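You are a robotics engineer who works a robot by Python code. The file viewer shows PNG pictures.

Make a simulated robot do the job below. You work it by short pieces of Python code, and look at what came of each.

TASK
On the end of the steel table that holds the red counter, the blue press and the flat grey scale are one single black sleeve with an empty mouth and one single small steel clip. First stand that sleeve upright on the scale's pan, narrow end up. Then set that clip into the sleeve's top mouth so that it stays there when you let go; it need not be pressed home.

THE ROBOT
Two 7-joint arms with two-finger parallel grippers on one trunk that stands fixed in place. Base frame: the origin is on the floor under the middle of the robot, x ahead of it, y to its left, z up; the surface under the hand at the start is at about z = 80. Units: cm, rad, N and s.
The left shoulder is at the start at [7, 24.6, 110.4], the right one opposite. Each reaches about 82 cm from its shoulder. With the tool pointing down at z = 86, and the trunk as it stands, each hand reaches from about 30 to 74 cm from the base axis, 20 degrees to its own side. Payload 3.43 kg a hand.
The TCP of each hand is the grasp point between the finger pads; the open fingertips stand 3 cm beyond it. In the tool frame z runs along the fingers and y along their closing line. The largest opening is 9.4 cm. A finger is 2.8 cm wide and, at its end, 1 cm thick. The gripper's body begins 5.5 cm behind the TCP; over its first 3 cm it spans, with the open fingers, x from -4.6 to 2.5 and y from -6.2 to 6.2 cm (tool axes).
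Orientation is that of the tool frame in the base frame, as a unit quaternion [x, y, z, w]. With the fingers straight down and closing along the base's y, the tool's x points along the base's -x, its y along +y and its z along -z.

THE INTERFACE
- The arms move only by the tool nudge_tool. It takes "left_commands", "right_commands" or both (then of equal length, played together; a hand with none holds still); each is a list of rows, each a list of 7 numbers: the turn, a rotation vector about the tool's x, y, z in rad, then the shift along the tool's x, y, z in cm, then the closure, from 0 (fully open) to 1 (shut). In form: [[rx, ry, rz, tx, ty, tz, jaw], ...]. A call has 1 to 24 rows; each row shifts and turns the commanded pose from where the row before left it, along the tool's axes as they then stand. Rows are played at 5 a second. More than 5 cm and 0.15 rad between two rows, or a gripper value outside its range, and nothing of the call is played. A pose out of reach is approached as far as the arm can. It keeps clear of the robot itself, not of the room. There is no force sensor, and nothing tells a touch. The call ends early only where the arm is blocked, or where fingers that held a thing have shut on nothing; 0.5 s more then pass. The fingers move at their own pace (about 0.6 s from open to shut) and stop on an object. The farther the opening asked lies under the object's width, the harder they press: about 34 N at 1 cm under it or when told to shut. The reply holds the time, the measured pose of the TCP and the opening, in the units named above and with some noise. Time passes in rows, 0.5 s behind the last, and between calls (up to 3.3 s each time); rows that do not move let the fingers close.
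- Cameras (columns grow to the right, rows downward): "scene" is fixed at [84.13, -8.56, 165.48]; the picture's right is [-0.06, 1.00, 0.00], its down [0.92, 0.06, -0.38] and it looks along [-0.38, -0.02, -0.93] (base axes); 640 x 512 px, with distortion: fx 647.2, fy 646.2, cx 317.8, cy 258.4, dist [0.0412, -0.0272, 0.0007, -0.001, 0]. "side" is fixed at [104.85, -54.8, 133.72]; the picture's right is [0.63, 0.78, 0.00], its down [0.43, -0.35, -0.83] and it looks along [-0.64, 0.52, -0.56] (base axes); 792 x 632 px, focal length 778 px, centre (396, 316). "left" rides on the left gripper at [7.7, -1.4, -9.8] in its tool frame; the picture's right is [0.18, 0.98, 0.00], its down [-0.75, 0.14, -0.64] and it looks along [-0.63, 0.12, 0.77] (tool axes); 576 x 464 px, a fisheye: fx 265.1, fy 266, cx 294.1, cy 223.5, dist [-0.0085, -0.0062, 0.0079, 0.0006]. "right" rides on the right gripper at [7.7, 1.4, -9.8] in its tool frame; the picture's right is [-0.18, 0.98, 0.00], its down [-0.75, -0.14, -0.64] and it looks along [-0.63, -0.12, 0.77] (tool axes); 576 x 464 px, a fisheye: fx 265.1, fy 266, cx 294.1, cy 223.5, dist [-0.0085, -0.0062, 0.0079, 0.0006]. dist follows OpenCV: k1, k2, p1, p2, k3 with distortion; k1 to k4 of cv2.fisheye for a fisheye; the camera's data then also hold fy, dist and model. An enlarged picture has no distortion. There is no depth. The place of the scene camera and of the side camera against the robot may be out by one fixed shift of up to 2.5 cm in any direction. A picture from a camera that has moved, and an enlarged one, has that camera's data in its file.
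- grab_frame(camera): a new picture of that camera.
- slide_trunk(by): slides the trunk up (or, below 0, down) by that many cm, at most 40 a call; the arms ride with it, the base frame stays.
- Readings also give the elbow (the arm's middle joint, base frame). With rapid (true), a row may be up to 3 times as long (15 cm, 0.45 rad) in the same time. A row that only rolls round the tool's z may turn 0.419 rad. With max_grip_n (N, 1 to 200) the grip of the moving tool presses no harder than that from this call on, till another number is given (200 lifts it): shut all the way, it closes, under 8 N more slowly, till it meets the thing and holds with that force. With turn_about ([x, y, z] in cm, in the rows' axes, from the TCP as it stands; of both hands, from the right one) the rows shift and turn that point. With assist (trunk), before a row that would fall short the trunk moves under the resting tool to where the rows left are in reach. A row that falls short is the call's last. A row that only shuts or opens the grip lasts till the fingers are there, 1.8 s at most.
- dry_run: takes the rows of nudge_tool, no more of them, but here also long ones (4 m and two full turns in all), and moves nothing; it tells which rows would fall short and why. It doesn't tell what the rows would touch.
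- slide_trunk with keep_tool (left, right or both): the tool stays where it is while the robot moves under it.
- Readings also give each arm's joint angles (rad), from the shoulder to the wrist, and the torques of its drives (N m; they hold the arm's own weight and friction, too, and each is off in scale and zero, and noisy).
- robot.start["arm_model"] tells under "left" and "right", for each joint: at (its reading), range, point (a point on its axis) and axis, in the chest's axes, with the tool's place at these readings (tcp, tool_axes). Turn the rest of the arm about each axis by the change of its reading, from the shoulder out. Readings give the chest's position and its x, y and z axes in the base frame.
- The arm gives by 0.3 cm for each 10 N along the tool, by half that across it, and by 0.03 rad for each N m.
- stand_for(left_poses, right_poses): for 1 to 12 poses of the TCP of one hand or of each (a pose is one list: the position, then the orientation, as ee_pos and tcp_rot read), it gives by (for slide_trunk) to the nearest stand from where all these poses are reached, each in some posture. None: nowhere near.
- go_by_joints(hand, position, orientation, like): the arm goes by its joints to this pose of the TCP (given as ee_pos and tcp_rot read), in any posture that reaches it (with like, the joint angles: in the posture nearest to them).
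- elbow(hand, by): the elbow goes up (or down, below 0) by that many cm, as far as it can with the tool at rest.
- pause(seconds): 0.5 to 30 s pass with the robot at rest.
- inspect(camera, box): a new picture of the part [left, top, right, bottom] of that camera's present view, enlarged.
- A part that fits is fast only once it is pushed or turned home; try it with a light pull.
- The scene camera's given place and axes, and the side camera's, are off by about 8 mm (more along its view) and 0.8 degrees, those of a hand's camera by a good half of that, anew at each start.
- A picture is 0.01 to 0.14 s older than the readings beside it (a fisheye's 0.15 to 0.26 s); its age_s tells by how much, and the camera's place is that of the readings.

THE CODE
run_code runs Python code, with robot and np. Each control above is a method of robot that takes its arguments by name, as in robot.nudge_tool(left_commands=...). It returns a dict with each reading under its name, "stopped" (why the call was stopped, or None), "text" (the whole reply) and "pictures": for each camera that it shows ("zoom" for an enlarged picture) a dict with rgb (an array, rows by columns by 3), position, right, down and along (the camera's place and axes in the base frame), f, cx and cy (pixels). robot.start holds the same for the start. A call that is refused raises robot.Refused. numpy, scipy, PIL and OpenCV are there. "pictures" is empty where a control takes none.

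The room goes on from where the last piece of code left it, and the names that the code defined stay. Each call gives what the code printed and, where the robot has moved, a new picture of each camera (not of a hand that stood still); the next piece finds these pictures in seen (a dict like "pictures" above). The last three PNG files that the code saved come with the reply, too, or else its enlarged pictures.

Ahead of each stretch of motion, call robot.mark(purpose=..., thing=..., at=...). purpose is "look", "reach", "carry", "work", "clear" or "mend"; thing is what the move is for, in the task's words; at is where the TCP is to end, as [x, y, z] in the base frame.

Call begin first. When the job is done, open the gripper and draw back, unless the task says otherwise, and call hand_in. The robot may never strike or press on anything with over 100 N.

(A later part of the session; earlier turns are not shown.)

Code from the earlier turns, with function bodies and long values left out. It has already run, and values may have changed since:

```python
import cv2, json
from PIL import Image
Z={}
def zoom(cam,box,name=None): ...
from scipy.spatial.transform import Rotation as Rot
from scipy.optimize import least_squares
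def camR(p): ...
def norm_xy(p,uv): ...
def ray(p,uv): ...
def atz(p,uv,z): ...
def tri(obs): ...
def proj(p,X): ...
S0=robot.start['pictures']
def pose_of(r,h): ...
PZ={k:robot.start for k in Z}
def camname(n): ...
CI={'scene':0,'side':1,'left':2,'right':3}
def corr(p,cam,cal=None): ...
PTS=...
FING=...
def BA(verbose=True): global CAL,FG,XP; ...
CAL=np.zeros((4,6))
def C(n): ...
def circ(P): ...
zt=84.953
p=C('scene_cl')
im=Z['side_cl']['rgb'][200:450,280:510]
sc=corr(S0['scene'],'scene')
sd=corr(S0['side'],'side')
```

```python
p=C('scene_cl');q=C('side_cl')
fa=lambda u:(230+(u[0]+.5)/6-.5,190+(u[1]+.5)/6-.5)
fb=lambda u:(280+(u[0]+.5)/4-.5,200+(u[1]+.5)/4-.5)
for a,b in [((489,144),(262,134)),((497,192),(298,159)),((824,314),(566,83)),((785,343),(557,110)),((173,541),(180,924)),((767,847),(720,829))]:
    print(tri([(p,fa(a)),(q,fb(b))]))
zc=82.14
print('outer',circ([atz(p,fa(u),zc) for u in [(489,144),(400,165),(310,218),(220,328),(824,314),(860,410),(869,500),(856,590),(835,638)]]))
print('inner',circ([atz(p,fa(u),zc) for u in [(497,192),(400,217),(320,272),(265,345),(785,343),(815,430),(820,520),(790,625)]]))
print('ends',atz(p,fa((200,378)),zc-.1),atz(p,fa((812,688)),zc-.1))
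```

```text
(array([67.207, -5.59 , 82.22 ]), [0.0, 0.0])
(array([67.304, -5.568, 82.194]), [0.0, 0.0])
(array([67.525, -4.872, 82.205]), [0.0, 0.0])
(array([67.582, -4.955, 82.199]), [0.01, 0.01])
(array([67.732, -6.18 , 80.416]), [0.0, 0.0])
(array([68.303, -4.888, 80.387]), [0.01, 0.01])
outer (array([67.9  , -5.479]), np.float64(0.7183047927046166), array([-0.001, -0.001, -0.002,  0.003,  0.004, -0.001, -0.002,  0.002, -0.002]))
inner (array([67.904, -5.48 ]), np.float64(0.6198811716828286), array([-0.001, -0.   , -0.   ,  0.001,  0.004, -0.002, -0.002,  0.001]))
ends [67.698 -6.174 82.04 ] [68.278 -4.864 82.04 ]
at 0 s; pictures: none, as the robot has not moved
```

```python
AM=robot.start['arm_model']
def FK(h,q,chest=(0,0,110.45)):
    m=AM[h];R=np.eye(3);t=np.zeros(3);P=[];A=[];T=[]
    for i in range(7):
        p=np.array(m['point'][i]);a=np.array(m['axis'][i]);a=a/np.linalg.norm(a)
        P.append(R@p+t+chest);A.append(R@a)
        Ri=cv2.Rodrigues(a*(q[i]-m['at'][i]))[0]
        t=t+R@(p-Ri@p);R=R@Ri;T.append((R,t+chest))
    return R@np.array(m['tcp'])+t+chest,R@np.array(m['tool_axes']).T,np.array(P),np.array(A),T
def draw(p,items,name,scale=1,gamma=1):
    im=(255*(p['rgb']/255.)**gamma).astype(np.uint8)
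    im=cv2.resize(im,None,fx=scale,fy=scale,interpolation=cv2.INTER_CUBIC)
    for P,col in items:
        uv=(proj(p,np.array(P,float))+.5)*scale-.5
        if len(uv)==1: cv2.circle(im,tuple(int(v) for v in np.round(uv[0])),3,col,1)
        else: cv2.polylines(im,[np.round(uv*16).astype(np.int32)],False,col,1,cv2.LINE_AA,4)
    Image.fromarray(im).save(name)
def ball(p,c,r):
    d=np.array(c)-p['position'];d/=np.linalg.norm(d);u=np.cross(d,[0,0,1.]);u/=np.linalg.norm(u);v=np.cross(d,u)
    a=np.linspace(0,2*np.pi,50)[:,None];return c+r*(np.cos(a)*u+np.sin(a)*v)
for cam,nm in((sc,'a.png'),(sd,'b.png')):
    it=[]
    for h in('left','right'):
        t,R,P,A,T=FK(h,robot.start[h+'_joint angles'])
        it.append((np.vstack([P,t]),(255,255,0)))
        for c in (P[3],P[4],P[5],(P[4]+P[5])/2,P[6]): it.append((ball(cam,c,4.5),(0,255,0)))
    draw(cam,it,nm,1.5)
p=zoom('side',[220,80,420,340],'side_p');Image.fromarray(p['rgb']).save('c.png')
r=robot.dry_run(right_commands=[[0,0,0,-10,0,-5,0]]);print(r)
```

```text
side_p {'position': array([104.85, -54.8 , 133.72]), 'right': array([0.629, 0.777, 0.   ]), 'down': array([ 0.435, -0.352, -0.829]), 'along': array([-0.644,  0.521, -0.56 ]), 'f': 1891.1, 'cx': 580.7, 'cy': 573.7, 'age_s': 0.037, 'rgb': (632, 792, 3)}
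{'stopped': None, 'text': 'every row is in reach', 'every row is in reach': '', 'pictures': {}}
at 0 s; pictures: scene, side, a.png, b.png, c.png
```

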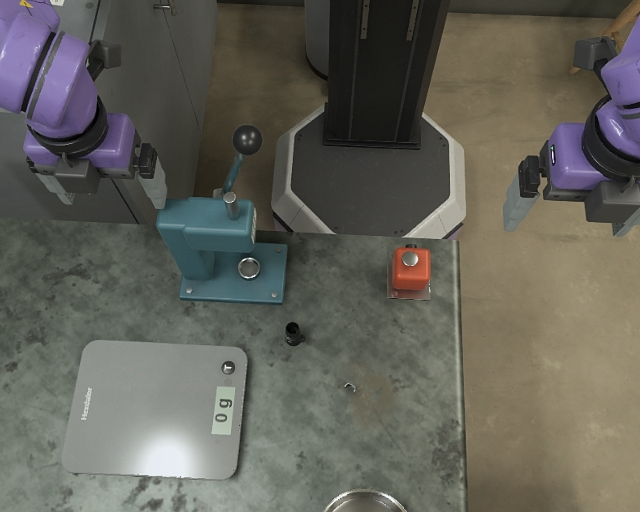

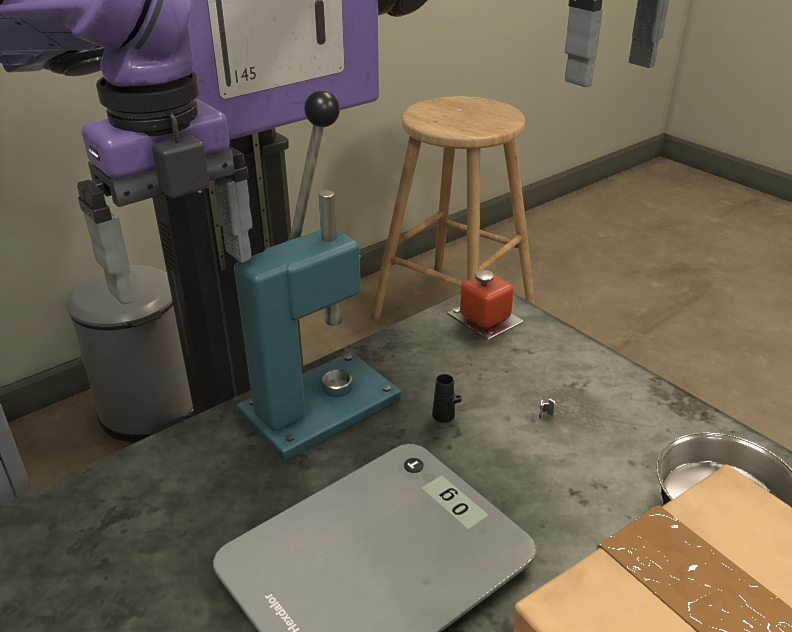

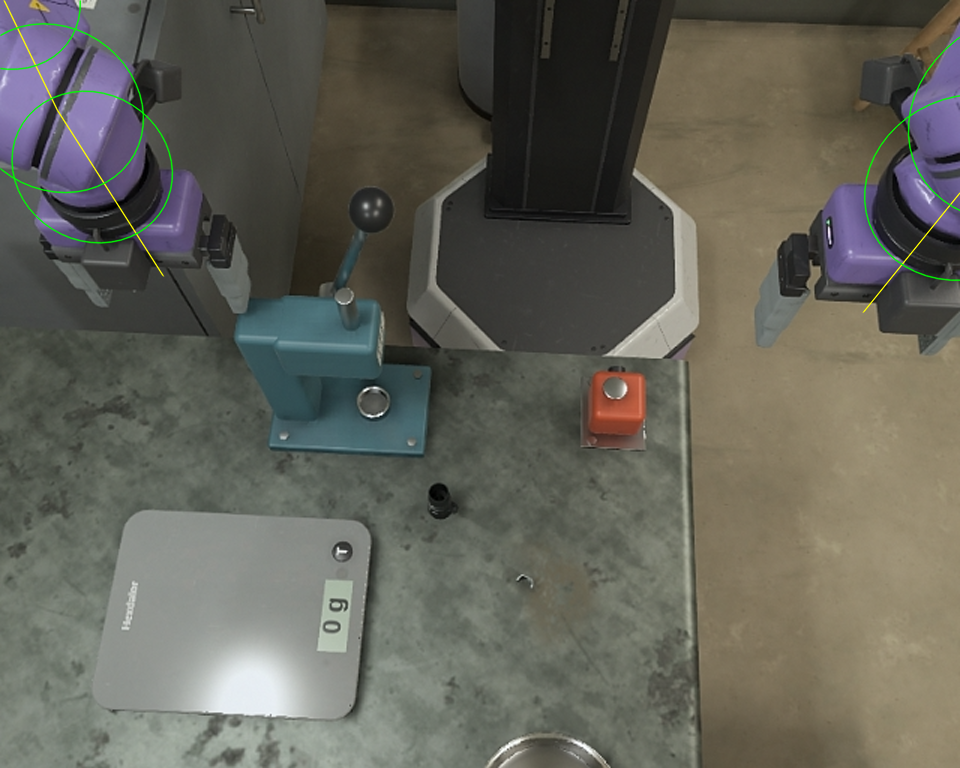

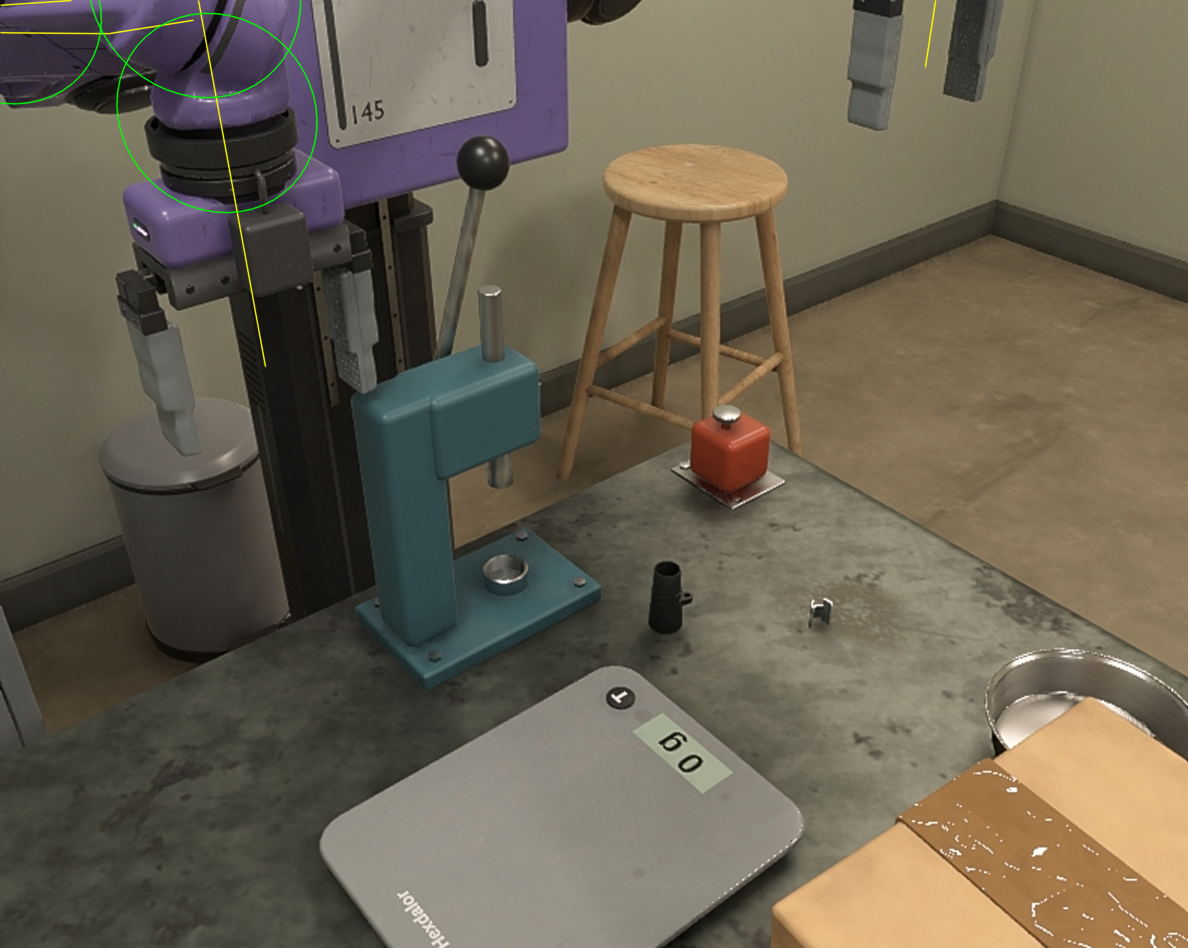

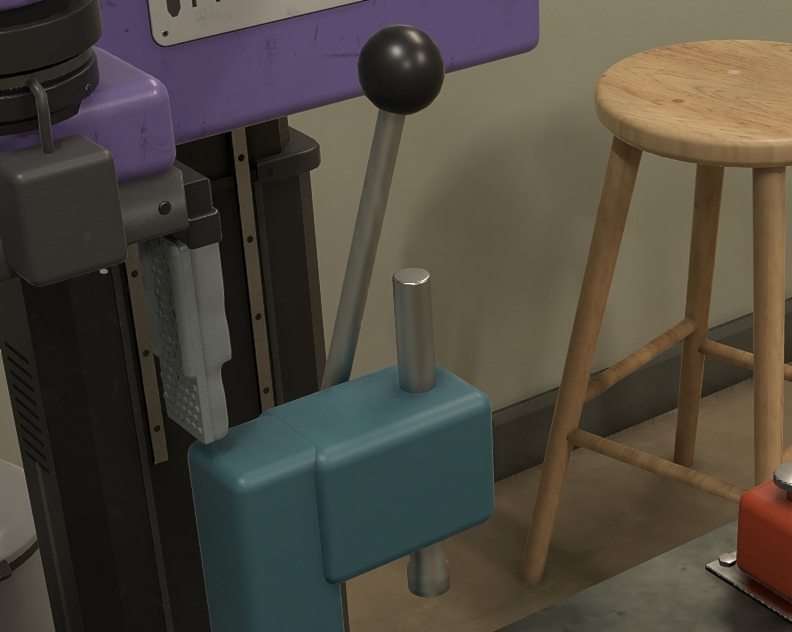

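```python
def atx(p,uv,x):
    o,d=ray(p,uv);return o+d*(x-o[0])/d[0]
p=C('side_p')
for u in [(492,400),(493,515),(240,487),(333,582)]: print(atx(p,u,54.2))
print(atx(p,(188,447),50),atx(p,(338,383),48.54))
BOXES={'head':([49.7,-28.4,92],[54.5,-17.3,98.7]),'col':([49.8,-28.4,80],[54.3,-23.5,98.7]),'pbase':([47.5,-29.3,80],[56.8,-15,82.2]),
'hub':([47.8,-23,94],[50,-19.5,97.5]),'scale':([63,-41,80],[80,-18.7,82.4]),'counter':([48,-1.5,80],[55,4.8,86.9]),'carton':([84,-33,80],[105,-5,94]),'bowl':([80,-11,80],[95,4,86]),'table':([45,-120,70],[120,9,80.35])}
CAPS={'ball':([48.54,-17.7,109.84],[48.54,-17.7,109.85],1.65),'rod':([48.54,-21.3,96],[48.54,-17.7,109.84],.6),'ram':([52,-20,89],[52,-20,103],.8)}
def spheres(h,q,dz,w=4):
    t,R,P,A,T=FK(h,q,np.array([0,0,110.45+dz]));S=[]
    for s in np.linspace(0,1,12): S.append(np.r_[P[4]+(P[5]-P[4])*s,5.0 if s<.9 else 4.7,0])
    S.append(np.r_[P[6],3.8,1])
    sg=1 if h=='right' else -1
    L=[(0,y,-8,3.4,2) for y in(-3,0,3)]+[(-3,0,-7.3,2.4,3),(8.3,1.5*sg,-10.6,2.5,4),(5,sg,-12,1.5,4)]
    L+=[(x,s*(w/2+.6),z,.8,5) for s in(-1,1) for z in(-5,-3,-1,1,2.2) for x in(-.6,.6)]
    for l in L: S.append(np.r_[t+R@np.array(l[:3]),l[3],l[4]])
    return np.array(S)
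PN=['fore','wrist','body','fbox','cam','fing']
def clear(h,q,dz,w=4,skipfing=True):
    S=spheres(h,q,dz,w);best=(99,'')
    for k,(lo,hi) in BOXES.items():
        d=np.linalg.norm(np.maximum(0,np.maximum(lo-S[:,:3],S[:,:3]-hi)),axis=1)-S[:,3]
        if k in('table','scale') and skipfing: d[S[:,4]==5]=99
        i=d.argmin();best=min(best,(d[i],k+'-'+PN[int(S[i,4])]))
    for k,(a,b,r) in CAPS.items():
        a=np.array(a);b=np.array(b);s=np.clip((S[:,:3]-a)@(b-a)/((b-a)@(b-a)),0,1)
        d=np.linalg.norm(S[:,:3]-a-s[:,None]*(b-a),axis=1)-r-S[:,3]
        i=d.argmin();best=min(best,(d[i],k+'-'+PN[int(S[i,4])]))
    return round(float(best[0]),1),best[1]
R0=Rot.from_quat([0,1,0,0])
def ori(yaw,tilt):  # tilt>0: wrist leans to tool +x side (camera side)
    return Rot.from_euler('z',yaw,degrees=True)*Rot.from_euler('y',-tilt,degrees=True)*R0
def IK(h,pos,R,q0,dz,it=60):
    q=np.array(q0,float);rg=np.array(AM[h]['range']);Rm=R.as_matrix()
    for _ in range(it):
        t,Rc,P,A,T=FK(h,q,np.array([0,0,110.45+dz]))
        e=np.r_[(pos-t)/30,cv2.Rodrigues(Rm@Rc.T)[0].ravel()]
        if np.linalg.norm(e)<3e-4: break
        J=np.vstack([np.cross(A,t-P).T/30,A.T]);act=np.ones(7)
        for k in range(3):
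            Ja=J*act;dq=Ja.T@np.linalg.solve(Ja@Ja.T+1e-3*np.eye(6),e)
            bad=((q<=rg[:,0]+1e-6)&(dq<0))|((q>=rg[:,1]-1e-6)&(dq>0))
            if not bad.any(): break
            act[bad]=0
        q=np.clip(q+dq*min(1,.3/max(1e-9,np.abs(dq).max())),rg[:,0],rg[:,1])
    return q,np.linalg.norm(e),P
q0=np.array(robot.start['right_joint angles'])
print(clear('right',q0,0,9.4))
from scipy.spatial.transform import Slerp
def follow(q,pa,Ra,pb,Rb,dza,dzb,n=8):
    sl=Slerp([0,1],Rot.concatenate([Ra,Rb]))
    for s in np.linspace(0,1,n+1)[1:]:
        q,e,P=IK('right',pa+(pb-pa)*s,sl(s),q,dza+(dzb-dza)*s)
    return q,e,P
p0,Rs0=pose_of(robot.start,'right')
SL=np.array([61.08,-13.3,84.953])
import time;t0=time.time()
for dz in(0,15):
  for yaw in(-90,-60,-30,0,30,60,75,90,105,120):
    out=[]
    for tilt in(-50,-40,-30,0,20,30,40,50):
        R=ori(yaw,tilt);pos=SL-[0,0,1.2]-R.apply([0,0,2.0])
        q,e,P=follow(q0,p0,Rs0,pos,R,0,dz,5)
        out.append(f"{tilt}:{clear('right',q,dz)[0] if e<2e-3 else 'X'}")
    print(dz,yaw,out)
print(time.time()-t0)
```

```text
[ 54.2   -18.167  98.778]
[ 54.2   -18.294  93.744]
[ 54.2   -28.923  99.122]
[ 54.2   -25.631  93.754]
[ 50.    -28.653  98.702] [ 48.54  -21.376  98.213]
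(1.0, 'col-fing')
0 -90 ['-50:X', '-40:X', '-30:X', '0:X', '20:X', '30:X', '40:X', '50:X']
0 -60 ['-50:X', '-40:X', '-30:X', '0:X', '20:X', '30:X', '40:X', '50:X']
0 -30 ['-50:X', '-40:X', '-30:X', '0:X', '20:X', '30:X', '40:X', '50:X']
0 0 ['-50:X', '-40:X', '-30:X', '0:-4.9', '20:-3.3', '30:X', '40:X', '50:X']
0 30 ['-50:X', '-40:X', '-30:X', '0:-2.4', '20:-5.7', '30:-4.1', '40:-4.4', '50:-4.0']
0 60 ['-50:X', '-40:X', '-30:X', '0:-1.5', '20:-2.5', '30:-2.5', '40:-3.6', '50:-4.7']
0 75 ['-50:X', '-40:X', '-30:-3.0', '0:-1.5', '20:-0.7', '30:-1.0', '40:-3.1', '50:-3.0']
0 90 ['-50:1.9', '-40:-0.9', '-30:-4.1', '0:-1.4', '20:0.2', '30:-0.4', '40:-2.0', '50:-1.2']
0 105 ['-50:0.4', '-40:-2.1', '-30:-4.5', '0:-1.3', '20:0.8', '30:0.2', '40:-1.2', '50:-1.3']
0 120 ['-50:-0.6', '-40:-2.5', '-30:-4.5', '0:-1.3', '20:0.7', '30:0.7', '40:-0.9', '50:X']
15 -90 ['-50:X', '-40:X', '-30:X', '0:X', '20:X', '30:X', '40:X', '50:X']
15 -60 ['-50:X', '-40:X', '-30:X', '0:X', '20:X', '30:X', '40:X', '50:X']
15 -30 ['-50:X', '-40:X', '-30:X', '0:X', '20:X', '30:X', '40:X', '50:X']
15 0 ['-50:X', '-40:X', '-30:X', '0:-4.8', '20:X', '30:X', '40:X', '50:X']
15 30 ['-50:X', '-40:X', '-30:X', '0:-2.5', '20:-4.7', '30:-4.3', '40:-4.4', '50:-4.0']
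15 60 ['-50:X', '-40:X', '-30:X', '0:-2.5', '20:-2.5', '30:-2.5', '40:-3.6', '50:-4.7']
15 75 ['-50:X', '-40:X', '-30:X', '0:-2.5', '20:-0.6', '30:-1.0', '40:-2.3', '50:-3.3']
15 90 ['-50:X', '-40:X', '-30:X', '0:-2.5', '20:0.2', '30:0.2', '40:-1.1', '50:-2.1']
15 105 ['-50:X', '-40:1.1', '-30:-2.1', '0:-2.5', '20:0.8', '30:1.5', '40:X', '50:X']
15 120 ['-50:1.4', '-40:-0.8', '-30:-3.0', '0:-2.5', '20:0.4', '30:X', '40:X', '50:X']
5.090717077255249
at 0 s; pictures: none, as the robot has not moved
```

```python
BOXES['head']=([49.9,-29.0,93.5],[54.3,-17.9,99.0]);BOXES['col']=([49.9,-29.0,80],[54.3,-25.3,99.0])
def null_scan(q,pos,R,dz,steps=12,d=.12):
    out=[q]
    for sg in(1,-1):
        qq=q.copy();prev=None
        for i in range(steps):
            t,Rc,P,A,T=FK('right',qq,np.array([0,0,110.45+dz]))
            n=np.linalg.svd(np.vstack([np.cross(A,t-P).T/30,A.T]))[2][-1]
            if prev is None: n=n*np.sign(n[2])*sg
            elif n@prev<0: n=-n
            prev=n;q2,e,P=IK('right',pos,R,qq+d*n,dz,15)
            if e>1e-3 or np.linalg.norm(q2-qq)<.03: break
            qq=q2;out.append(qq)
    return out
res=[]
for dz in(5,10,15):
  for yaw in(95,105,115,125,135,150):
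    for tilt in(15,20,25,30,35):
        R=ori(yaw,tilt);pos=SL-[0,0,1.5]-R.apply([0,0,3.0])
        q,e,P=follow(q0,p0,Rs0,pos,R,0,dz,5)
        if e>1e-3: continue
        b=max([(clear('right',x,dz),tuple(x)) for x in null_scan(q,pos,R,dz,10,.15)])
        res.append((b[0],dz,yaw,tilt,np.array(b[1]),FK('right',b[1],np.array([0,0,110.45+dz]))[2][3],clear('right',q,dz),P[3]))
res.sort(key=lambda r:-r[0][0])
for r in res[:16]: print(*r)
```

```text
(2.1, 'ram-fore') 5 115 20 [1.683 0.314 0.881 0.922 2.084 1.372 1.041] [ 35.265 -31.38  116.762] (1.4, 'ram-fore') [ 34.553 -33.427 112.371]
(2.1, 'pbase-fing') 5 115 25 [1.755 0.191 0.53  0.849 2.574 1.364 0.82 ] [ 35.684 -28.617 118.212] (2.1, 'pbase-fing') [ 34.545 -33.165 111.65 ]
(2.1, 'pbase-fing') 10 115 20 [1.535 0.286 0.965 0.808 2.005 1.352 1.018] [ 35.373 -30.45  117.763] (1.5, 'ram-fore') [ 34.605 -31.771 114.709]
(2.1, 'pbase-fing') 10 115 25 [1.575 0.204 0.698 0.715 2.395 1.365 0.834] [ 35.737 -28.609 118.321] (1.9, 'ram-fore') [ 34.587 -31.192 113.977]
(2.0, 'pbase-fing') 5 115 30 [1.722 0.155 0.432 0.76  2.737 1.456 0.682] [ 35.863 -27.858 117.135] (1.5, 'col-fore') [ 34.595 -32.617 110.897]
(2.0, 'pbase-fing') 5 115 35 [1.656 0.148 0.415 0.649 2.787 1.575 0.582] [ 35.929 -27.683 115.225] (0.8, 'col-fore') [ 34.71  -31.664 110.092]
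(2.0, 'ram-fore') 5 125 25 [1.614 0.219 0.841 0.689 2.152 1.583 0.679] [ 35.791 -28.726 114.719] (1.5, 'ram-fore') [ 35.249 -30.365 111.556]
(2.0, 'pbase-fing') 10 115 30 [1.55  0.134 0.501 0.59  2.669 1.467 0.66 ] [ 35.814 -27.048 117.266] (2.0, 'pbase-fing') [ 34.628 -30.089 113.173]
(2.0, 'pbase-fing') 10 115 35 [1.434 0.115 0.571 0.384 2.612 1.645 0.552] [ 35.325 -26.327 114.045] (1.4, 'col-fore') [ 34.719 -27.641 112.161]
(1.9, 'ram-fore') 5 125 20 [1.632 0.268 0.935 0.809 1.989 1.51  0.819] [ 35.594 -29.976 115.456] (1.2, 'ram-fore') [ 35.117 -31.405 112.351]
(1.8, 'pbase-fing') 5 105 30 [1.781 0.249 0.509 0.936 2.728 1.255 0.924] [ 35.319 -30.347 118.861] (1.1, 'col-fore') [ 33.567 -35.553 110.886]
(1.8, 'pbase-fing') 5 105 35 [1.738 0.261 0.513 0.877 2.79  1.325 0.829] [ 35.372 -30.677 117.62 ] (0.2, 'col-fore') [ 33.469 -35.441 110.119]
(1.8, 'pbase-fing') 10 105 30 [1.645 0.205 0.495 0.81  2.772 1.237 0.872] [ 35.737 -29.124 119.982] (1.7, 'col-fore') [ 33.702 -33.719 113.356]
(1.8, 'pbase-fing') 10 105 35 [1.593 0.209 0.494 0.73  2.835 1.326 0.769] [ 35.656 -29.239 118.501] (0.9, 'col-fore') [ 33.638 -33.271 112.596]
(1.8, 'pbase-fing') 15 105 30 [1.472 0.136 0.465 0.597 2.821 1.275 0.801] [ 35.454 -27.217 119.987] (1.8, 'pbase-fing') [ 33.72  -30.544 115.597]
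(1.8, 'pbase-fing') 15 105 35 [1.386 0.124 0.468 0.443 2.862 1.414 0.692] [ 34.909 -26.847 117.555] (1.4, 'col-fore') [ 33.71  -28.951 114.775]
at 0 s; pictures: none, as the robot has not moved
```

```python
def clear_all(h,q,dz,w=4,n=3):
    S=spheres(h,q,dz,w);out=[]
    for k in list(BOXES)+list(CAPS):
        if k in BOXES:
            lo,hi=BOXES[k];d=np.linalg.norm(np.maximum(0,np.maximum(lo-S[:,:3],S[:,:3]-hi)),axis=1)-S[:,3]
        else:
            a,b,r=CAPS[k];a=np.array(a);b=np.array(b);s=np.clip((S[:,:3]-a)@(b-a)/((b-a)@(b-a)),0,1)
            d=np.linalg.norm(S[:,:3]-a-s[:,None]*(b-a),axis=1)-r-S[:,3]
        for j in range(6): out.append((round(float(d[S[:,4]==j].min()),1),k+'-'+PN[j]))
    return sorted(out)[:n]
print('cabinet floor',atz(sc,(197,190),0),atz(sc,(216,20),0))
def tipPose(tip,yaw,tilt):
    R=ori(yaw,tilt);return np.array(tip,float)-R.apply([0,0,3.0]),R
def sim(q,poses,dz,n=5,w=4):
    for (pa,Ra),(pb,Rb) in zip(poses[:-1],poses[1:]):
        sl=Slerp([0,1],Rot.concatenate([Ra,Rb]))
        for s in np.linspace(0,1,n+1)[1:]:
            q,e,P=IK('right',pa+(pb-pa)*s,sl(s),q,dz)
            print((pa+(pb-pa)*s).round(1),'X' if e>1e-3 else '',q.round(2),P[3].round(0),clear_all('right',q,dz,w))
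        print()
    return q
CL=np.array([67.915,-5.482,82.2])
sim(q0,[(p0+[0,0,10],Rs0),tipPose([62,-25,98],70,10),tipPose(SL+[0.8,-2,3],112,23),tipPose(SL-[0,0,1.6],112,23),tipPose(SL+[0.5,-1,3],112,23),tipPose([70.5,-31.5,87],45,23),tipPose([70.5,-31.5,85.2],45,23),
 tipPose([68,-29,97],80,0),tipPose([67,-8,97],156,-25),tipPose(CL-[0,0,.65],156,-25)],10,3)
```

```text
cabinet floor [ -2.961 -49.183   0.   ] [-65.27  -50.702   0.   ]
[ 54.4 -31.  108.8]  [1.95 1.01 1.28 1.61 1.19 1.87 2.72] [ 24. -48. 126.] [(6.9, 'col-fing'), (6.9, 'head-fing'), (7.7, 'ram-fing')]
[ 58.1 -28.2 104.9]  [1.83 0.89 1.3  1.47 1.28 1.69 2.36] [ 27. -45. 125.] [(3.2, 'col-fing'), (3.2, 'head-fing'), (5.9, 'ram-fing')]
[ 61.8 -25.5 101. ]  [1.72 0.74 1.31 1.27 1.37 1.58 1.93] [ 30. -42. 123.] [(4.2, 'col-fing'), (4.2, 'head-fing'), (6.3, 'ram-body')]

[ 62.  -22.5  97.5]  [1.62 0.67 1.34 1.19 1.46 1.53 1.68] [ 31. -40. 121.] [(4.2, 'head-fing'), (4.2, 'ram-body'), (4.5, 'head-body')]
[ 62.2 -19.4  94.1]  [1.53 0.57 1.36 1.05 1.54 1.52 1.38] [ 33. -38. 119.] [(2.6, 'head-body'), (3.3, 'col-body'), (3.8, 'ram-body')]
[ 62.3 -16.4  90.7]  [1.45 0.42 1.37 0.84 1.61 1.57 1.04] [ 34. -34. 117.] [(3.0, 'head-body'), (4.5, 'ram-body'), (4.7, 'col-body')]

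[ 62.1 -15.7  89.2]  [1.42 0.4  1.37 0.83 1.61 1.54 1.05] [ 34. -33. 116.] [(2.7, 'head-body'), (4.2, 'ram-body'), (4.3, 'ram-fore')]
[ 61.8 -15.1  87.6]  [1.39 0.39 1.38 0.82 1.61 1.51 1.06] [ 34. -33. 115.] [(2.5, 'head-body'), (3.0, 'ram-fore'), (3.2, 'pbase-fing')]
[ 61.5 -14.4  86.1]  [1.36 0.36 1.38 0.8  1.61 1.48 1.06] [ 34. -32. 114.] [(1.8, 'ram-fore'), (1.9, 'pbase-fing'), (2.2, 'head-body')]

[ 61.7 -14.7  87.6]  [1.39 0.38 1.38 0.83 1.61 1.51 1.07] [ 34. -33. 115.] [(2.4, 'head-body'), (2.8, 'ram-fore'), (3.2, 'pbase-fing')]
[ 61.9 -15.1  89.2]  [1.42 0.4  1.38 0.85 1.61 1.53 1.07] [ 34. -33. 116.] [(2.5, 'head-body'), (3.9, 'ram-fore'), (4.1, 'ram-body')]
[ 62.  -15.4  90.7]  [1.45 0.42 1.37 0.87 1.6  1.56 1.07] [ 34. -34. 117.] [(2.7, 'head-body'), (4.2, 'ram-body'), (4.7, 'ball-fore')]

[ 64.6 -21.   90.4]  [1.42 0.53 1.42 0.88 1.62 1.42 1.39] [ 33. -37. 116.] [(3.8, 'head-body'), (3.9, 'col-body'), (4.9, 'scale-fing')]
[ 67.1 -26.7  90.1]  [1.4  0.6  1.45 0.84 1.61 1.29 1.72] [ 32. -39. 116.] [(4.6, 'scale-fing'), (5.4, 'col-body'), (5.4, 'head-body')]
[ 69.7 -32.3  89.8]  [1.39 0.61 1.45 0.74 1.59 1.18 2.05] [ 32. -39. 116.] [(4.3, 'scale-fing'), (6.4, 'table-fing'), (8.2, 'col-body')]

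[ 69.7 -32.3  89.2]  [1.38 0.6  1.46 0.72 1.6  1.18 2.04] [ 32. -39. 115.] [(3.7, 'scale-fing'), (5.8, 'table-fing'), (8.1, 'col-body')]
[ 69.7 -32.3  88.6]  [1.37 0.59 1.46 0.71 1.61 1.17 2.03] [ 32. -38. 115.] [(3.1, 'scale-fing'), (5.2, 'table-fing'), (8.2, 'col-body')]
[ 69.7 -32.3  88. ]  [1.35 0.58 1.46 0.69 1.61 1.16 2.02] [ 32. -38. 115.] [(2.5, 'scale-fing'), (4.6, 'table-fing'), (8.0, 'col-fore')]

[ 69.1 -31.2  92. ]  [1.47 0.54 1.37 0.69 1.53 1.36 1.85] [ 33. -37. 117.] [(6.4, 'scale-fing'), (7.8, 'col-body'), (7.8, 'head-body')]
[ 68.6 -30.1  96. ]  [1.58 0.47 1.27 0.67 1.45 1.56 1.64] [ 34. -35. 120.] [(8.5, 'col-body'), (8.5, 'head-body'), (10.5, 'scale-fing')]
[ 68. -29. 100.]  [1.68 0.39 1.18 0.63 1.38 1.74 1.41] [ 35. -33. 122.] [(10.2, 'col-fing'), (10.2, 'head-fing'), (10.6, 'col-body')]

[ 67.3 -21.8  99.9]  [1.74 0.37 1.14 0.92 1.29 1.61 1.34] [ 35. -32. 124.] [(8.1, 'ball-fore'), (8.4, 'ram-body'), (9.2, 'rod-fore')]
[ 66.6 -14.7  99.8]  [1.78 0.28 1.11 1.07 1.2  1.51 1.21] [ 35. -30. 125.] [(5.3, 'ball-fore'), (6.4, 'rod-fore'), (8.0, 'ram-body')]
[65.8 -7.5 99.7]  [1.8  0.18 1.09 1.16 1.12 1.4  1.04] [ 36. -27. 126.] [(5.1, 'ball-fore'), (6.2, 'rod-fore'), (10.7, 'head-body')]

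[66.1 -6.6 94.6]  [1.69 0.12 1.07 1.08 1.09 1.32 1.09] [ 36. -26. 123.] [(1.5, 'ball-fore'), (2.6, 'rod-fore'), (9.3, 'head-body')]
[66.5 -5.8 89.4]  [1.57 0.05 1.06 0.95 1.07 1.25 1.11] [ 36. -24. 119.] [(-1.6, 'ball-fore'), (-0.6, 'rod-fore'), (6.0, 'table-fing')]
[66.8 -5.  84.3]  [ 1.44 -0.05  1.05  0.75  1.07  1.18  1.09] [ 35. -21. 115.] [(-2.5, 'ball-fore'), (-1.5, 'rod-fore'), (0.9, 'table-fing')]
at 0 s; pictures: none, as the robot has not moved
```

```python
qs=np.array([1.44,-0.05,1.05,0.75,1.07,1.18,1.09])
for yaw,tilts in((156,(-10,-15,-20,-25,-30)),(66,(-20,-30,-40,-50))):
  for tilt in tilts:
    for dz in(-15,-8,0,5,10,15):
        pos,R=tipPose(CL-[0,0,.65],yaw,tilt)
        q,e,P=IK('right',pos,R,qs,dz,150)
        if e>1e-3: continue
        f=lambda x:[c for c in clear_all('right',x,dz,4,4) if c[1]!='table-fing'][0]
        b=max([(f(x),tuple(x)) for x in null_scan(q,pos,R,dz,14,.15)])
        print(yaw,tilt,dz,f(q),q.round(2),'best',b[0],np.array(b[1]).round(2),FK('right',b[1],np.array([0,0,110.45+dz]))[2][3].round(0))
```

```text
156 -10 -15 (-1.3, 'rod-fore') [ 1.84 -0.06  1.15  0.57  1.38  1.78  0.45] best (3.4, 'ball-fore') [ 2.03 -0.4  -0.13  0.57  2.86  1.56  0.25] [ 32. -14. 105.]
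156 -10 -8 (-2.6, 'rod-fore') [ 1.73 -0.03  1.16  0.65  1.36  1.64  0.57] best (2.3, 'ball-fore') [ 1.95 -0.4  -0.08  0.65  2.86  1.37  0.35] [ 33. -14. 110.]
156 -10 0 (-3.4, 'ball-fore') [ 1.58 -0.06  1.16  0.58  1.33  1.5   0.62] best (2.0, 'ball-fore') [ 1.78 -0.39 -0.1   0.58  2.86  1.24  0.42] [ 34. -14. 113.]
156 -10 5 (-2.7, 'ball-fore') [ 1.46 -0.13  1.16  0.42  1.32  1.43  0.59] best (1.8, 'ball-fore') [ 1.6  -0.39 -0.17  0.42  2.86  1.24  0.44] [ 34. -14. 113.]
156 -15 -15 (-2.0, 'rod-fore') [1.87 0.01 1.15 0.76 1.33 1.68 0.61] best (3.7, 'ball-fore') [ 2.14 -0.4  -0.01  0.76  2.79  1.36  0.38] [ 31. -13. 107.]
156 -15 -8 (-3.0, 'rod-fore') [1.76 0.03 1.15 0.81 1.3  1.56 0.72] best (3.0, 'ball-fore') [ 2.04 -0.4   0.01  0.81  2.79  1.19  0.48] [ 32. -13. 112.]
156 -15 0 (-4.0, 'ball-fore') [1.61 0.   1.14 0.76 1.26 1.43 0.79] best (2.9, 'ball-fore') [ 1.87 -0.4  -0.01  0.76  2.77  1.07  0.57] [ 33. -13. 115.]
156 -15 5 (-3.8, 'ball-fore') [ 1.5  -0.04  1.13  0.65  1.25  1.35  0.79] best (2.9, 'ball-fore') [ 1.72 -0.4  -0.05  0.65  2.76  1.03  0.6 ] [ 34. -13. 117.]
156 -15 10 (-1.9, 'ball-fore') [ 1.36 -0.15  1.14  0.42  1.26  1.28  0.72] best (2.7, 'ball-fore') [ 1.5  -0.4  -0.18  0.42  2.8   1.07  0.59] [ 34. -14. 116.]
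156 -20 -15 (-1.9, 'rod-fore') [1.9  0.05 1.14 0.9  1.28 1.61 0.74] best (4.2, 'ball-fore') [ 2.22 -0.4   0.08  0.9   2.71  1.21  0.52] [ 30. -13. 109.]
156 -20 -8 (-2.9, 'rod-fore') [1.79 0.06 1.13 0.93 1.23 1.5  0.85] best (3.8, 'ball-fore') [ 2.11 -0.4   0.08  0.93  2.7   1.05  0.63] [ 31. -13. 114.]
156 -20 0 (-4.0, 'ball-fore') [1.64 0.04 1.11 0.88 1.18 1.37 0.93] best (3.6, 'ball-fore') [ 1.93 -0.4   0.07  0.88  2.64  0.93  0.74] [ 33. -13. 117.]
156 -20 5 (-3.9, 'ball-fore') [ 1.53 -0.    1.1   0.79  1.17  1.3   0.95] best (3.6, 'ball-fore') [ 1.79 -0.4   0.04  0.79  2.61  0.89  0.78] [ 34. -13. 118.]
156 -20 10 (-2.6, 'ball-fore') [ 1.41 -0.07  1.1   0.62  1.16  1.22  0.93] best (3.5, 'ball-fore') [ 1.61 -0.4  -0.02  0.63  2.59  0.89  0.8 ] [ 34. -13. 118.]
156 -25 -15 (-1.6, 'rod-fore') [1.93 0.08 1.13 1.01 1.21 1.56 0.86] best (4.7, 'counter-fbox') [ 2.28 -0.4   0.13  1.01  2.64  1.08  0.65] [ 29. -13. 110.]
156 -25 -8 (-2.4, 'rod-fore') [1.81 0.08 1.11 1.03 1.16 1.45 0.97] best (4.5, 'ball-fore') [ 2.16 -0.4   0.14  1.03  2.58  0.94  0.79] [ 31. -13. 115.]
156 -25 0 (-3.7, 'ball-fore') [1.66 0.05 1.07 0.98 1.11 1.33 1.06] best (4.3, 'ball-fore') [ 1.97 -0.4   0.12  0.98  2.48  0.83  0.92] [ 33. -13. 118.]
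156 -25 5 (-3.5, 'ball-fore') [1.56 0.01 1.06 0.89 1.08 1.26 1.09] best (4.2, 'ball-fore') [ 1.83 -0.4   0.11  0.89  2.41  0.79  0.99] [ 33. -13. 119.]
156 -25 10 (-2.5, 'ball-fore') [ 1.44 -0.05  1.05  0.75  1.07  1.18  1.09] best (4.1, 'ball-fore') [ 1.66 -0.4   0.06  0.75  2.38  0.78  1.02] [ 34. -13. 120.]
156 -25 15 (-0.3, 'ball-fore') [ 1.28 -0.16  1.05  0.48  1.09  1.09  1.02] best (3.9, 'ball-fore') [ 1.42 -0.4  -0.04  0.48  2.4   0.83  0.96] [ 33. -13. 118.]
156 -30 -15 (-1.0, 'rod-fore') [1.95 0.09 1.1  1.1  1.14 1.51 0.97] best (3.8, 'counter-fbox') [ 2.32 -0.4   0.18  1.1   2.53  0.97  0.8 ] [ 28. -13. 111.]
156 -30 -8 (-1.8, 'ball-fore') [1.84 0.09 1.07 1.12 1.08 1.41 1.09] best (3.8, 'counter-fbox') [ 2.19 -0.4   0.19  1.12  2.43  0.85  0.97] [ 30. -13. 115.]
156 -30 0 (-3.1, 'ball-fore') [1.69 0.05 1.03 1.05 1.02 1.3  1.19] best (3.8, 'counter-fbox') [ 2.   -0.4   0.17  1.05  2.29  0.76  1.13] [ 32. -13. 119.]
156 -30 5 (-3.0, 'ball-fore') [1.58 0.02 1.01 0.97 1.   1.23 1.23] best (3.8, 'counter-fbox') [ 1.85 -0.4   0.16  0.97  2.19  0.74  1.22] [ 33. -13. 120.]
156 -30 10 (-2.1, 'ball-fore') [ 1.46 -0.04  0.99  0.83  0.98  1.15  1.24] best (3.8, 'counter-fbox') [ 1.69 -0.4   0.11  0.83  2.14  0.73  1.25] [ 34. -13. 121.]
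156 -30 15 (-0.3, 'ball-fore') [ 1.31 -0.13  0.99  0.6   0.98  1.07  1.21] best (3.8, 'counter-fbox') [ 1.47 -0.4   0.05  0.6   2.13  0.75  1.21] [ 33. -13. 120.]
at 0 s; pictures: none, as the robot has not moved
```

```python
DZ=9
pg,Rg=tipPose(SL-[0,0,1.6],113,24)
qg,e,P=IK('right',pg,Rg,[1.6,.2,.65,.75,2.4,1.36,.85],DZ)
for x in sorted(null_scan(qg,pg,Rg,DZ,7,.18),key=lambda x:x[2]): print(x.round(2),clear_all('right',x,DZ,4,4))
pA,RA=tipPose([63,-18.5,93],110,22)
qA,e,P=IK('right',pA,RA,qg,DZ);print(qA,e,P[3])
for s in np.linspace(0,1,11):
    x=q0+(qA-q0)*s;print(FK('right',x,np.array([0,0,110.45+DZ]))[0].round(1),clear_all('right',x,DZ,9.4))
```

```text
[1.71 0.08 0.3  0.79 2.86 1.29 0.76] [(1.1, 'ball-fore'), (2.0, 'pbase-fing'), (2.1, 'rod-fore'), (2.4, 'head-body')]
[1.7  0.1  0.35 0.8  2.81 1.29 0.78] [(1.2, 'ball-fore'), (2.0, 'pbase-fing'), (2.3, 'rod-fore'), (2.4, 'head-body')]
[1.68 0.14 0.45 0.8  2.68 1.29 0.82] [(1.7, 'ball-fore'), (2.0, 'pbase-fing'), (2.4, 'head-body'), (2.6, 'ram-fore')]
[1.66 0.18 0.56 0.8  2.55 1.3  0.87] [(2.0, 'pbase-fing'), (2.1, 'ball-fore'), (2.4, 'head-body'), (2.6, 'ram-fore')]
[1.63 0.22 0.67 0.79 2.42 1.31 0.9 ] [(2.0, 'pbase-fing'), (2.4, 'ball-fore'), (2.4, 'head-body'), (2.6, 'ram-fore')]
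[1.6  0.26 0.78 0.79 2.29 1.33 0.94] [(2.0, 'pbase-fing'), (2.4, 'head-body'), (2.5, 'ram-fore'), (2.7, 'ball-fore')]
[1.56 0.29 0.89 0.79 2.17 1.36 0.97] [(2.0, 'pbase-fing'), (2.4, 'head-body'), (2.4, 'ram-fore'), (2.7, 'table-fing')]
[1.53 0.31 1.   0.79 2.04 1.39 0.99] [(2.0, 'pbase-fing'), (2.3, 'ram-fore'), (2.4, 'head-body'), (2.7, 'table-fing')]
[1.48 0.33 1.11 0.79 1.91 1.42 1.01] [(2.0, 'pbase-fing'), (2.2, 'ram-fore'), (2.4, 'head-body'), (2.7, 'table-fing')]
[1.44 0.35 1.23 0.79 1.79 1.46 1.02] [(2.0, 'pbase-fing'), (2.1, 'ram-fore'), (2.4, 'head-body'), (2.7, 'table-fing')]
[1.39 0.36 1.34 0.79 1.66 1.5  1.03] [(1.9, 'ram-fore'), (2.0, 'pbase-fing'), (2.4, 'head-body'), (2.7, 'table-fing')]
[1.35 0.37 1.46 0.79 1.54 1.54 1.03] [(1.8, 'ram-fore'), (2.0, 'pbase-fing'), (2.4, 'head-body'), (2.4, 'head-fore')]
[1.841 0.313 0.619 0.865 2.375 1.463 0.893] 8.14673708366095e-05 [ 34.69  -31.882 124.643]
[ 50.6 -33.7 111.7] [(8.4, 'ball-fing'), (9.0, 'rod-fing'), (9.1, 'ram-fing')]
[ 51.5 -32.  109.4] [(6.5, 'ram-fing'), (6.9, 'ball-fing'), (7.0, 'rod-fing')]
[ 52.4 -30.4 107.3] [(4.5, 'ram-fing'), (5.1, 'rod-fing'), (5.8, 'ball-fing')]
[ 53.3 -28.9 105.2] [(3.0, 'ram-fing'), (3.7, 'rod-fing'), (4.1, 'col-fing')]
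[ 54.3 -27.5 103.3] [(2.0, 'ram-fing'), (2.7, 'col-fing'), (2.7, 'head-fing')]
[ 55.4 -26.2 101.5] [(1.2, 'ram-fing'), (1.4, 'head-fing'), (2.0, 'col-fing')]
[ 56.7 -24.9  99.9] [(-0.2, 'head-fing'), (0.5, 'ram-fing'), (1.4, 'col-fing')]
[ 58.1 -23.7  98.5] [(-0.8, 'head-fing'), (0.2, 'ram-fing'), (1.4, 'col-fing')]
[ 59.7 -22.4  97.3] [(-0.8, 'head-fing'), (0.8, 'ram-fing'), (1.2, 'col-fing')]
[ 61.5 -21.1  96.4] [(0.7, 'head-fing'), (2.3, 'ram-fing'), (2.4, 'col-fing')]
[ 63.4 -19.6  95.8] [(2.8, 'head-fing'), (4.3, 'ram-fing'), (4.4, 'col-fing')]
at 0 s; pictures: none, as the robot has not moved
```

```python
from scipy.interpolate import PchipInterpolator, CubicSpline
def jaw(w): return float(np.clip(1-w/9.4,0,1))
def plan(wps,vmax=2.5,wmax=.12,nmin=3,nmax=24):
    # wps rows: tip x,y,z,yaw,tilt,width ; smooth path, eased timing
    W=np.array(wps,float)
    seg=np.maximum(np.linalg.norm(np.diff(W[:,:3],axis=0),axis=1)/vmax,np.radians(np.linalg.norm(np.diff(W[:,3:5],axis=0),axis=1))/wmax)+1e-6
    s=np.r_[0,np.cumsum(seg)];f=PchipInterpolator(s,W)
    n=int(min(nmax,max(nmin,np.ceil(s[-1]*1.1+2))))
    v=np.minimum(1,np.minimum(np.arange(1,n+1),np.arange(n,0,-1))/3.);u=np.cumsum(v)/v.sum()*s[-1]
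    return [(*tipPose(w[:3],w[3],w[4]),w[5]) for w in f(u)]
def rows_from(start,path):
    p,R=start;rows=[]
    for pn,Rn,w in path:
        rows.append([*map(float,(R.inv()*Rn).as_rotvec()),*map(float,R.inv().apply(pn-p)),jaw(w)]);p,R=pn,Rn
    return rows
def check(path,q,dz,every=2):
    q=np.array(q)
    for i,(p,R,w) in enumerate(path):
        q,e,P=IK('right',p,R,q,dz)
        if i%every==0 or i==len(path)-1: print(i,p.round(1),'X' if e>1e-3 else '',q.round(2),clear_all('right',q,dz,max(w,1.5)))
    return q
WA=[62.3,-16.3,91,113,24,4.5]
path=plan([[*(p0+[0,0,DZ-3]),0,0,9.4],[63,-29,102,58,10,6.5],WA])
check(path,q0,DZ)
rows=np.array(rows_from((p0+[0,0,DZ],Rs0),path));print(len(rows),np.linalg.norm(rows[:,:3],axis=1).max(),np.linalg.norm(rows[:,3:6],axis=1).max())
print(robot.stand_for(right_poses=[[*pg,*Rg.as_quat()]]))
```

```text
0 [ 51.3 -33.7 111.6]  [2.06 1.08 1.27 1.67 1.11 2.07 2.97] [(8.5, 'ball-fing'), (9.0, 'ram-fing'), (9.1, 'rod-fing')]
2 [ 54.4 -33.4 110.7]  [2.01 1.01 1.27 1.55 1.14 1.99 2.8 ] [(8.6, 'ram-fing'), (8.7, 'col-fing'), (8.7, 'head-fing')]
4 [ 57.8 -32.7 109.5]  [1.95 0.92 1.28 1.42 1.19 1.89 2.59] [(7.5, 'col-fing'), (7.5, 'head-fing'), (8.6, 'ram-fing')]
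6 [ 60.5 -31.7 108. ]  [1.89 0.85 1.29 1.31 1.24 1.81 2.38] [(6.7, 'col-fing'), (6.7, 'head-fing'), (8.9, 'ram-fing')]
8 [ 62.2 -30.5 106.4]  [1.84 0.8  1.31 1.24 1.29 1.74 2.18] [(6.2, 'col-fing'), (6.2, 'head-fing'), (9.0, 'ram-fing')]
10 [ 62.7 -29.2 104.7]  [1.79 0.78 1.33 1.21 1.34 1.68 1.99] [(5.3, 'col-fing'), (5.3, 'head-fing'), (8.6, 'ram-fing')]
12 [ 62.8 -27.5 102.7]  [1.73 0.76 1.36 1.2  1.4  1.63 1.8 ] [(4.4, 'col-fing'), (4.4, 'head-fing'), (7.8, 'ram-fing')]
14 [ 62.8 -25.2 100.4]  [1.67 0.72 1.37 1.15 1.46 1.61 1.59] [(4.4, 'col-fing'), (4.4, 'head-fing'), (6.9, 'ram-fing')]
16 [ 62.9 -22.4  97.9]  [1.61 0.64 1.39 1.07 1.52 1.6  1.37] [(4.5, 'head-fing'), (5.0, 'col-fing'), (5.3, 'col-body')]
18 [ 62.8 -19.2  95.2]  [1.54 0.52 1.39 0.94 1.57 1.64 1.12] [(4.1, 'head-body'), (4.4, 'col-body'), (4.5, 'head-fing')]
20 [ 62.8 -17.4  93.7]  [1.51 0.44 1.39 0.84 1.59 1.67 0.98] [(3.9, 'head-body'), (4.7, 'head-fing'), (4.8, 'col-body')]
21 0.10639196045154381 2.1586273651891053
{'stopped': None, 'text': 'by: 0.0', 'by': 0.0, 'pictures': {}}
at 0 s; pictures: scene, side
```

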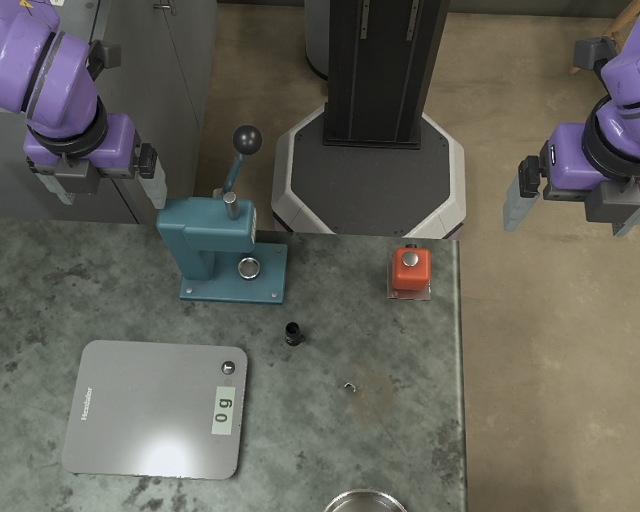

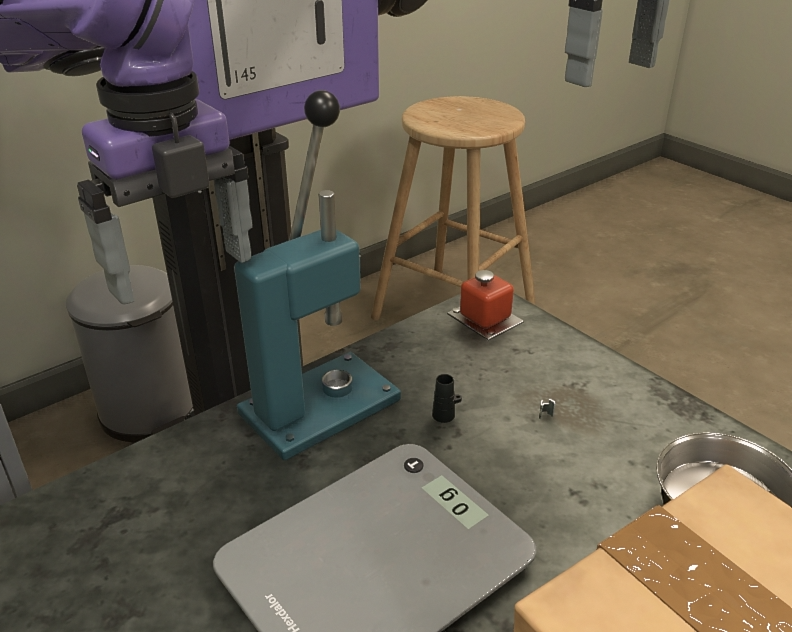

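```python
def status(r):
    global LAST
    LAST=r
    p,R=pose_of(r,'right');q=np.array(r['right_joint angles']);dz=r['chest position'][2]-110.45
    print('stopped',r['stopped'],'t',r['t'],'tcp',p,'tip',p+R.apply([0,0,3]),'w',r['right_grip_width'],'dz',round(dz,2))
    print(' q',q,'elbow',r['right_elbow'],clear_all('right',q,dz,r['right_grip_width']))
    print(' err',p-CMD[0],(R*CMD[1].inv()).as_rotvec(),'fk err',FK('right',q,np.array([0,0,110.45+dz]))[0]-p,'tq',r['right_joint torques'])
def go(wps,dry=True,extra=0,grip=None,**k):
    global CMD,WC
    path=plan([WC]+wps,**k);rows=rows_from(CMD,path)
    rows+=[[0,0,0,0,0,0,rows[-1][6]]]*extra
    if dry:
        d=robot.dry_run(right_commands=rows)
        if 'every row is in reach' not in d['text']: print('DRY',d['text']);return None
    r=robot.nudge_tool(right_commands=rows,**({'max_grip_n':grip} if grip else {}))
    CMD=path[-1][:2];WC=list(wps[-1]);status(r);return r
robot.mark(purpose='reach',thing='black sleeve',at=[float(v) for v in pg])
r=robot.slide_trunk(by=DZ)
CMD=(p0+[0,0,DZ],Rs0);WC=[*(p0+[0,0,DZ-3]),0,0,9.4];status(r)
r=go([[63,-29,102,58,10,6.5],WA]);print(r['text'])
```

```text
stopped None t 1.8 tcp [ 50.42 -33.83 111.46] tip [ 50.408 -33.824 108.46 ] w 9.4 dz 8.78
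 q [2.07  1.103 1.264 1.691 1.101 2.079 3.007] elbow [21.24, -49.22, 126.21] [(8.5, 'ball-fing'), (9.0, 'ram-fing'), (9.0, 'rod-fing')]
 err [-0.2  -0.13 -0.29] [ 0.002  0.002 -0.   ] fk err [ 0.182  0.042 -0.   ] tq [12.51, -5.13, 9.92, -3.33, -0.14, 0.14, 0.0]
stopped None t 6.5 tcp [ 62.81 -17.59  93.78] tip [ 62.329 -16.468  91.04 ] w 4.68 dz 8.78
 q [1.517 0.447 1.374 0.845 1.6   1.672 0.977] elbow [34.46, -34.59, 117.29] [(3.8, 'head-body'), (4.6, 'head-fing'), (4.7, 'col-body')]
 err [ 0.033 -0.167  0.039] [-0.001  0.002 -0.002] fk err [-0.048  0.006 -0.161] tq [17.91, -1.14, 7.85, -2.22, 0.26, 0.16, 0.02]
t: 6.5
left_ee_pos: [55.56, 13.89, 120.28]
left_tcp_rot: [0.0, 1.0, 0.0, 0.001]
left_grip_width: 9.41
left_joint angles: [2.597, 0.091, 0.433, 1.293, 0.199, -1.655, 0.892]
left_joint torques: [12.53, 5.23, 2.02, -10.46, -0.16, -0.04, -0.09]
left_elbow: [24.29, 25.75, 142.75]
right_ee_pos: [62.81, -17.59, 93.78]
right_tcp_rot: [0.815, -0.541, -0.174, -0.114]
right_grip_width: 4.68
right_joint angles: [1.517, 0.447, 1.374, 0.845, 1.6, 1.672, 0.977]
right_joint torques: [17.91, -1.14, 7.85, -2.22, 0.26, 0.16, 0.02]
right_elbow: [34.46, -34.59, 117.29]
right joints allow a turn about the tool's z of: [1.92, -3.84]
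trunk travel left (down, up): [-77.4, 6.6]
chest position: [0.05, -0.06, 119.23]
chest axes: [[1.0, 0.0, -0.0001], [0.0, 1.0, 0.0002], [0.0001, -0.0002, 1.0]]
at 7 s; pictures: scene, right, left, side
```

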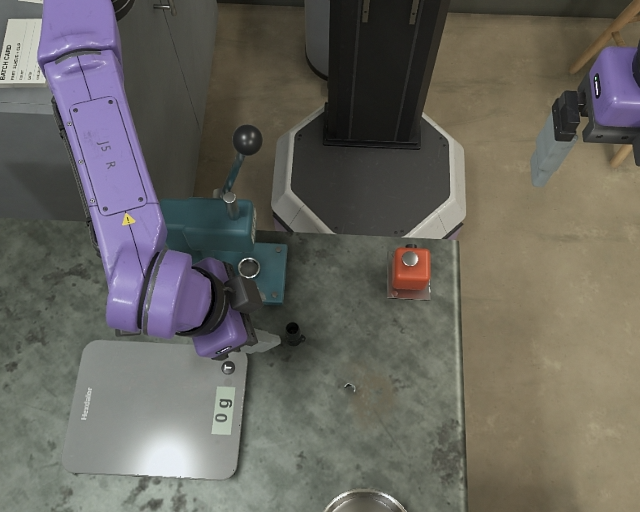

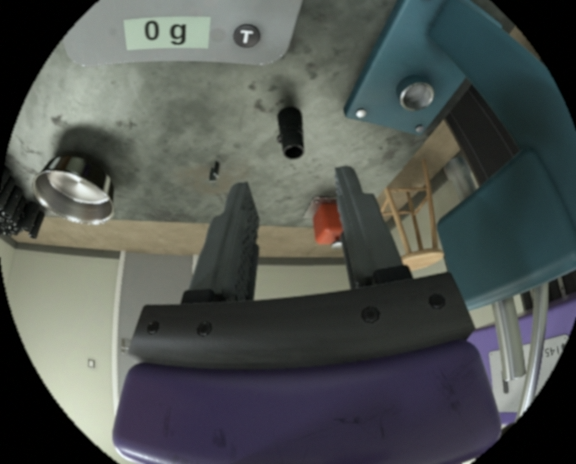

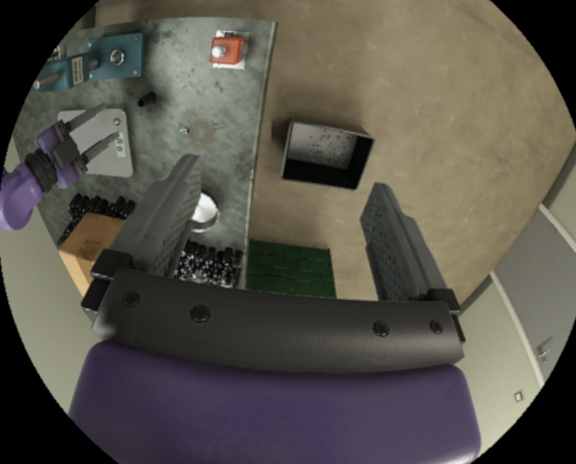

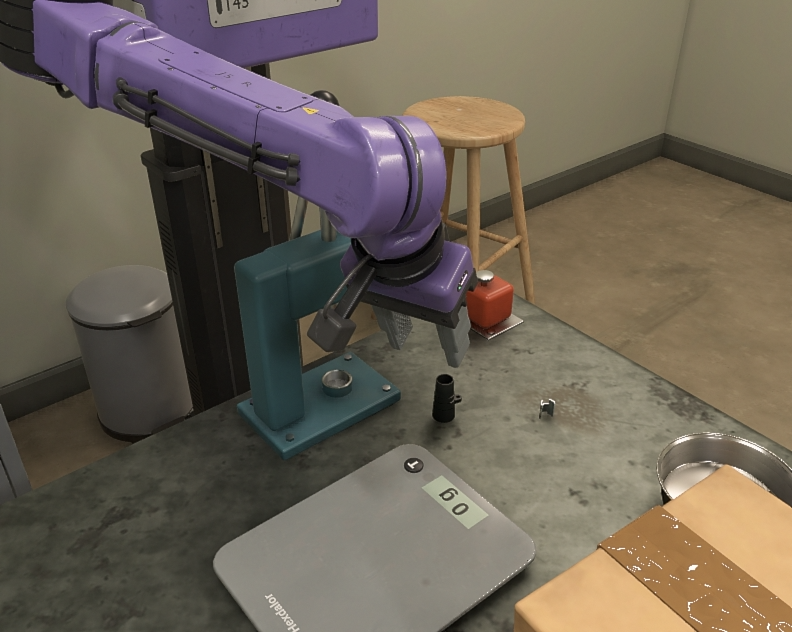

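```python
def zm(cam,box,name):
    r=robot.inspect(camera=cam,box=[int(round(b)) for b in box]);Z[name]=r['pictures']['zoom'];PZ[name]=r if 'right_ee_pos' in r else LAST
    return Z[name]
def zat(cam,X,half,name):
    p=corr(seen[cam],cam);u,v=proj(p,np.array(X,float))[0];H,W=p['rgb'].shape[:2]
    a=1.25 if cam in('scene','side') else 1
    return zm(cam,[max(0,u-half*a),max(0,v-half),min(W,u+half*a),min(H,v+half)],name)
q=np.array(LAST['right_joint angles']);S=spheres('right',q,8.78,4.68)
ims=[]
for cam in('scene','side'):
    p=corr(seen[cam],cam);draw(p,[(ball(p,s[:3],s[3]),(0,255,0)) for s in S if s[4]<5],'t.png',1.5)
    ims.append(np.array(Image.open('t.png'))[:620,:760 if cam=='side' else 520])
import os;os.remove('t.png')
Image.fromarray(np.hstack(ims)).save('a.png')
Image.fromarray(zm('right',[195,85,385,275],'right_b')['rgb']).resize((1152,1152),Image.BICUBIC).save('b.png')
Image.fromarray(zm('side',[370,305,490,401],'side_b')['rgb']).save('c.png')
print(PZ['side_b'] is LAST)
```

```text
True
at 7 s; pictures: a.png, b.png, c.png
```

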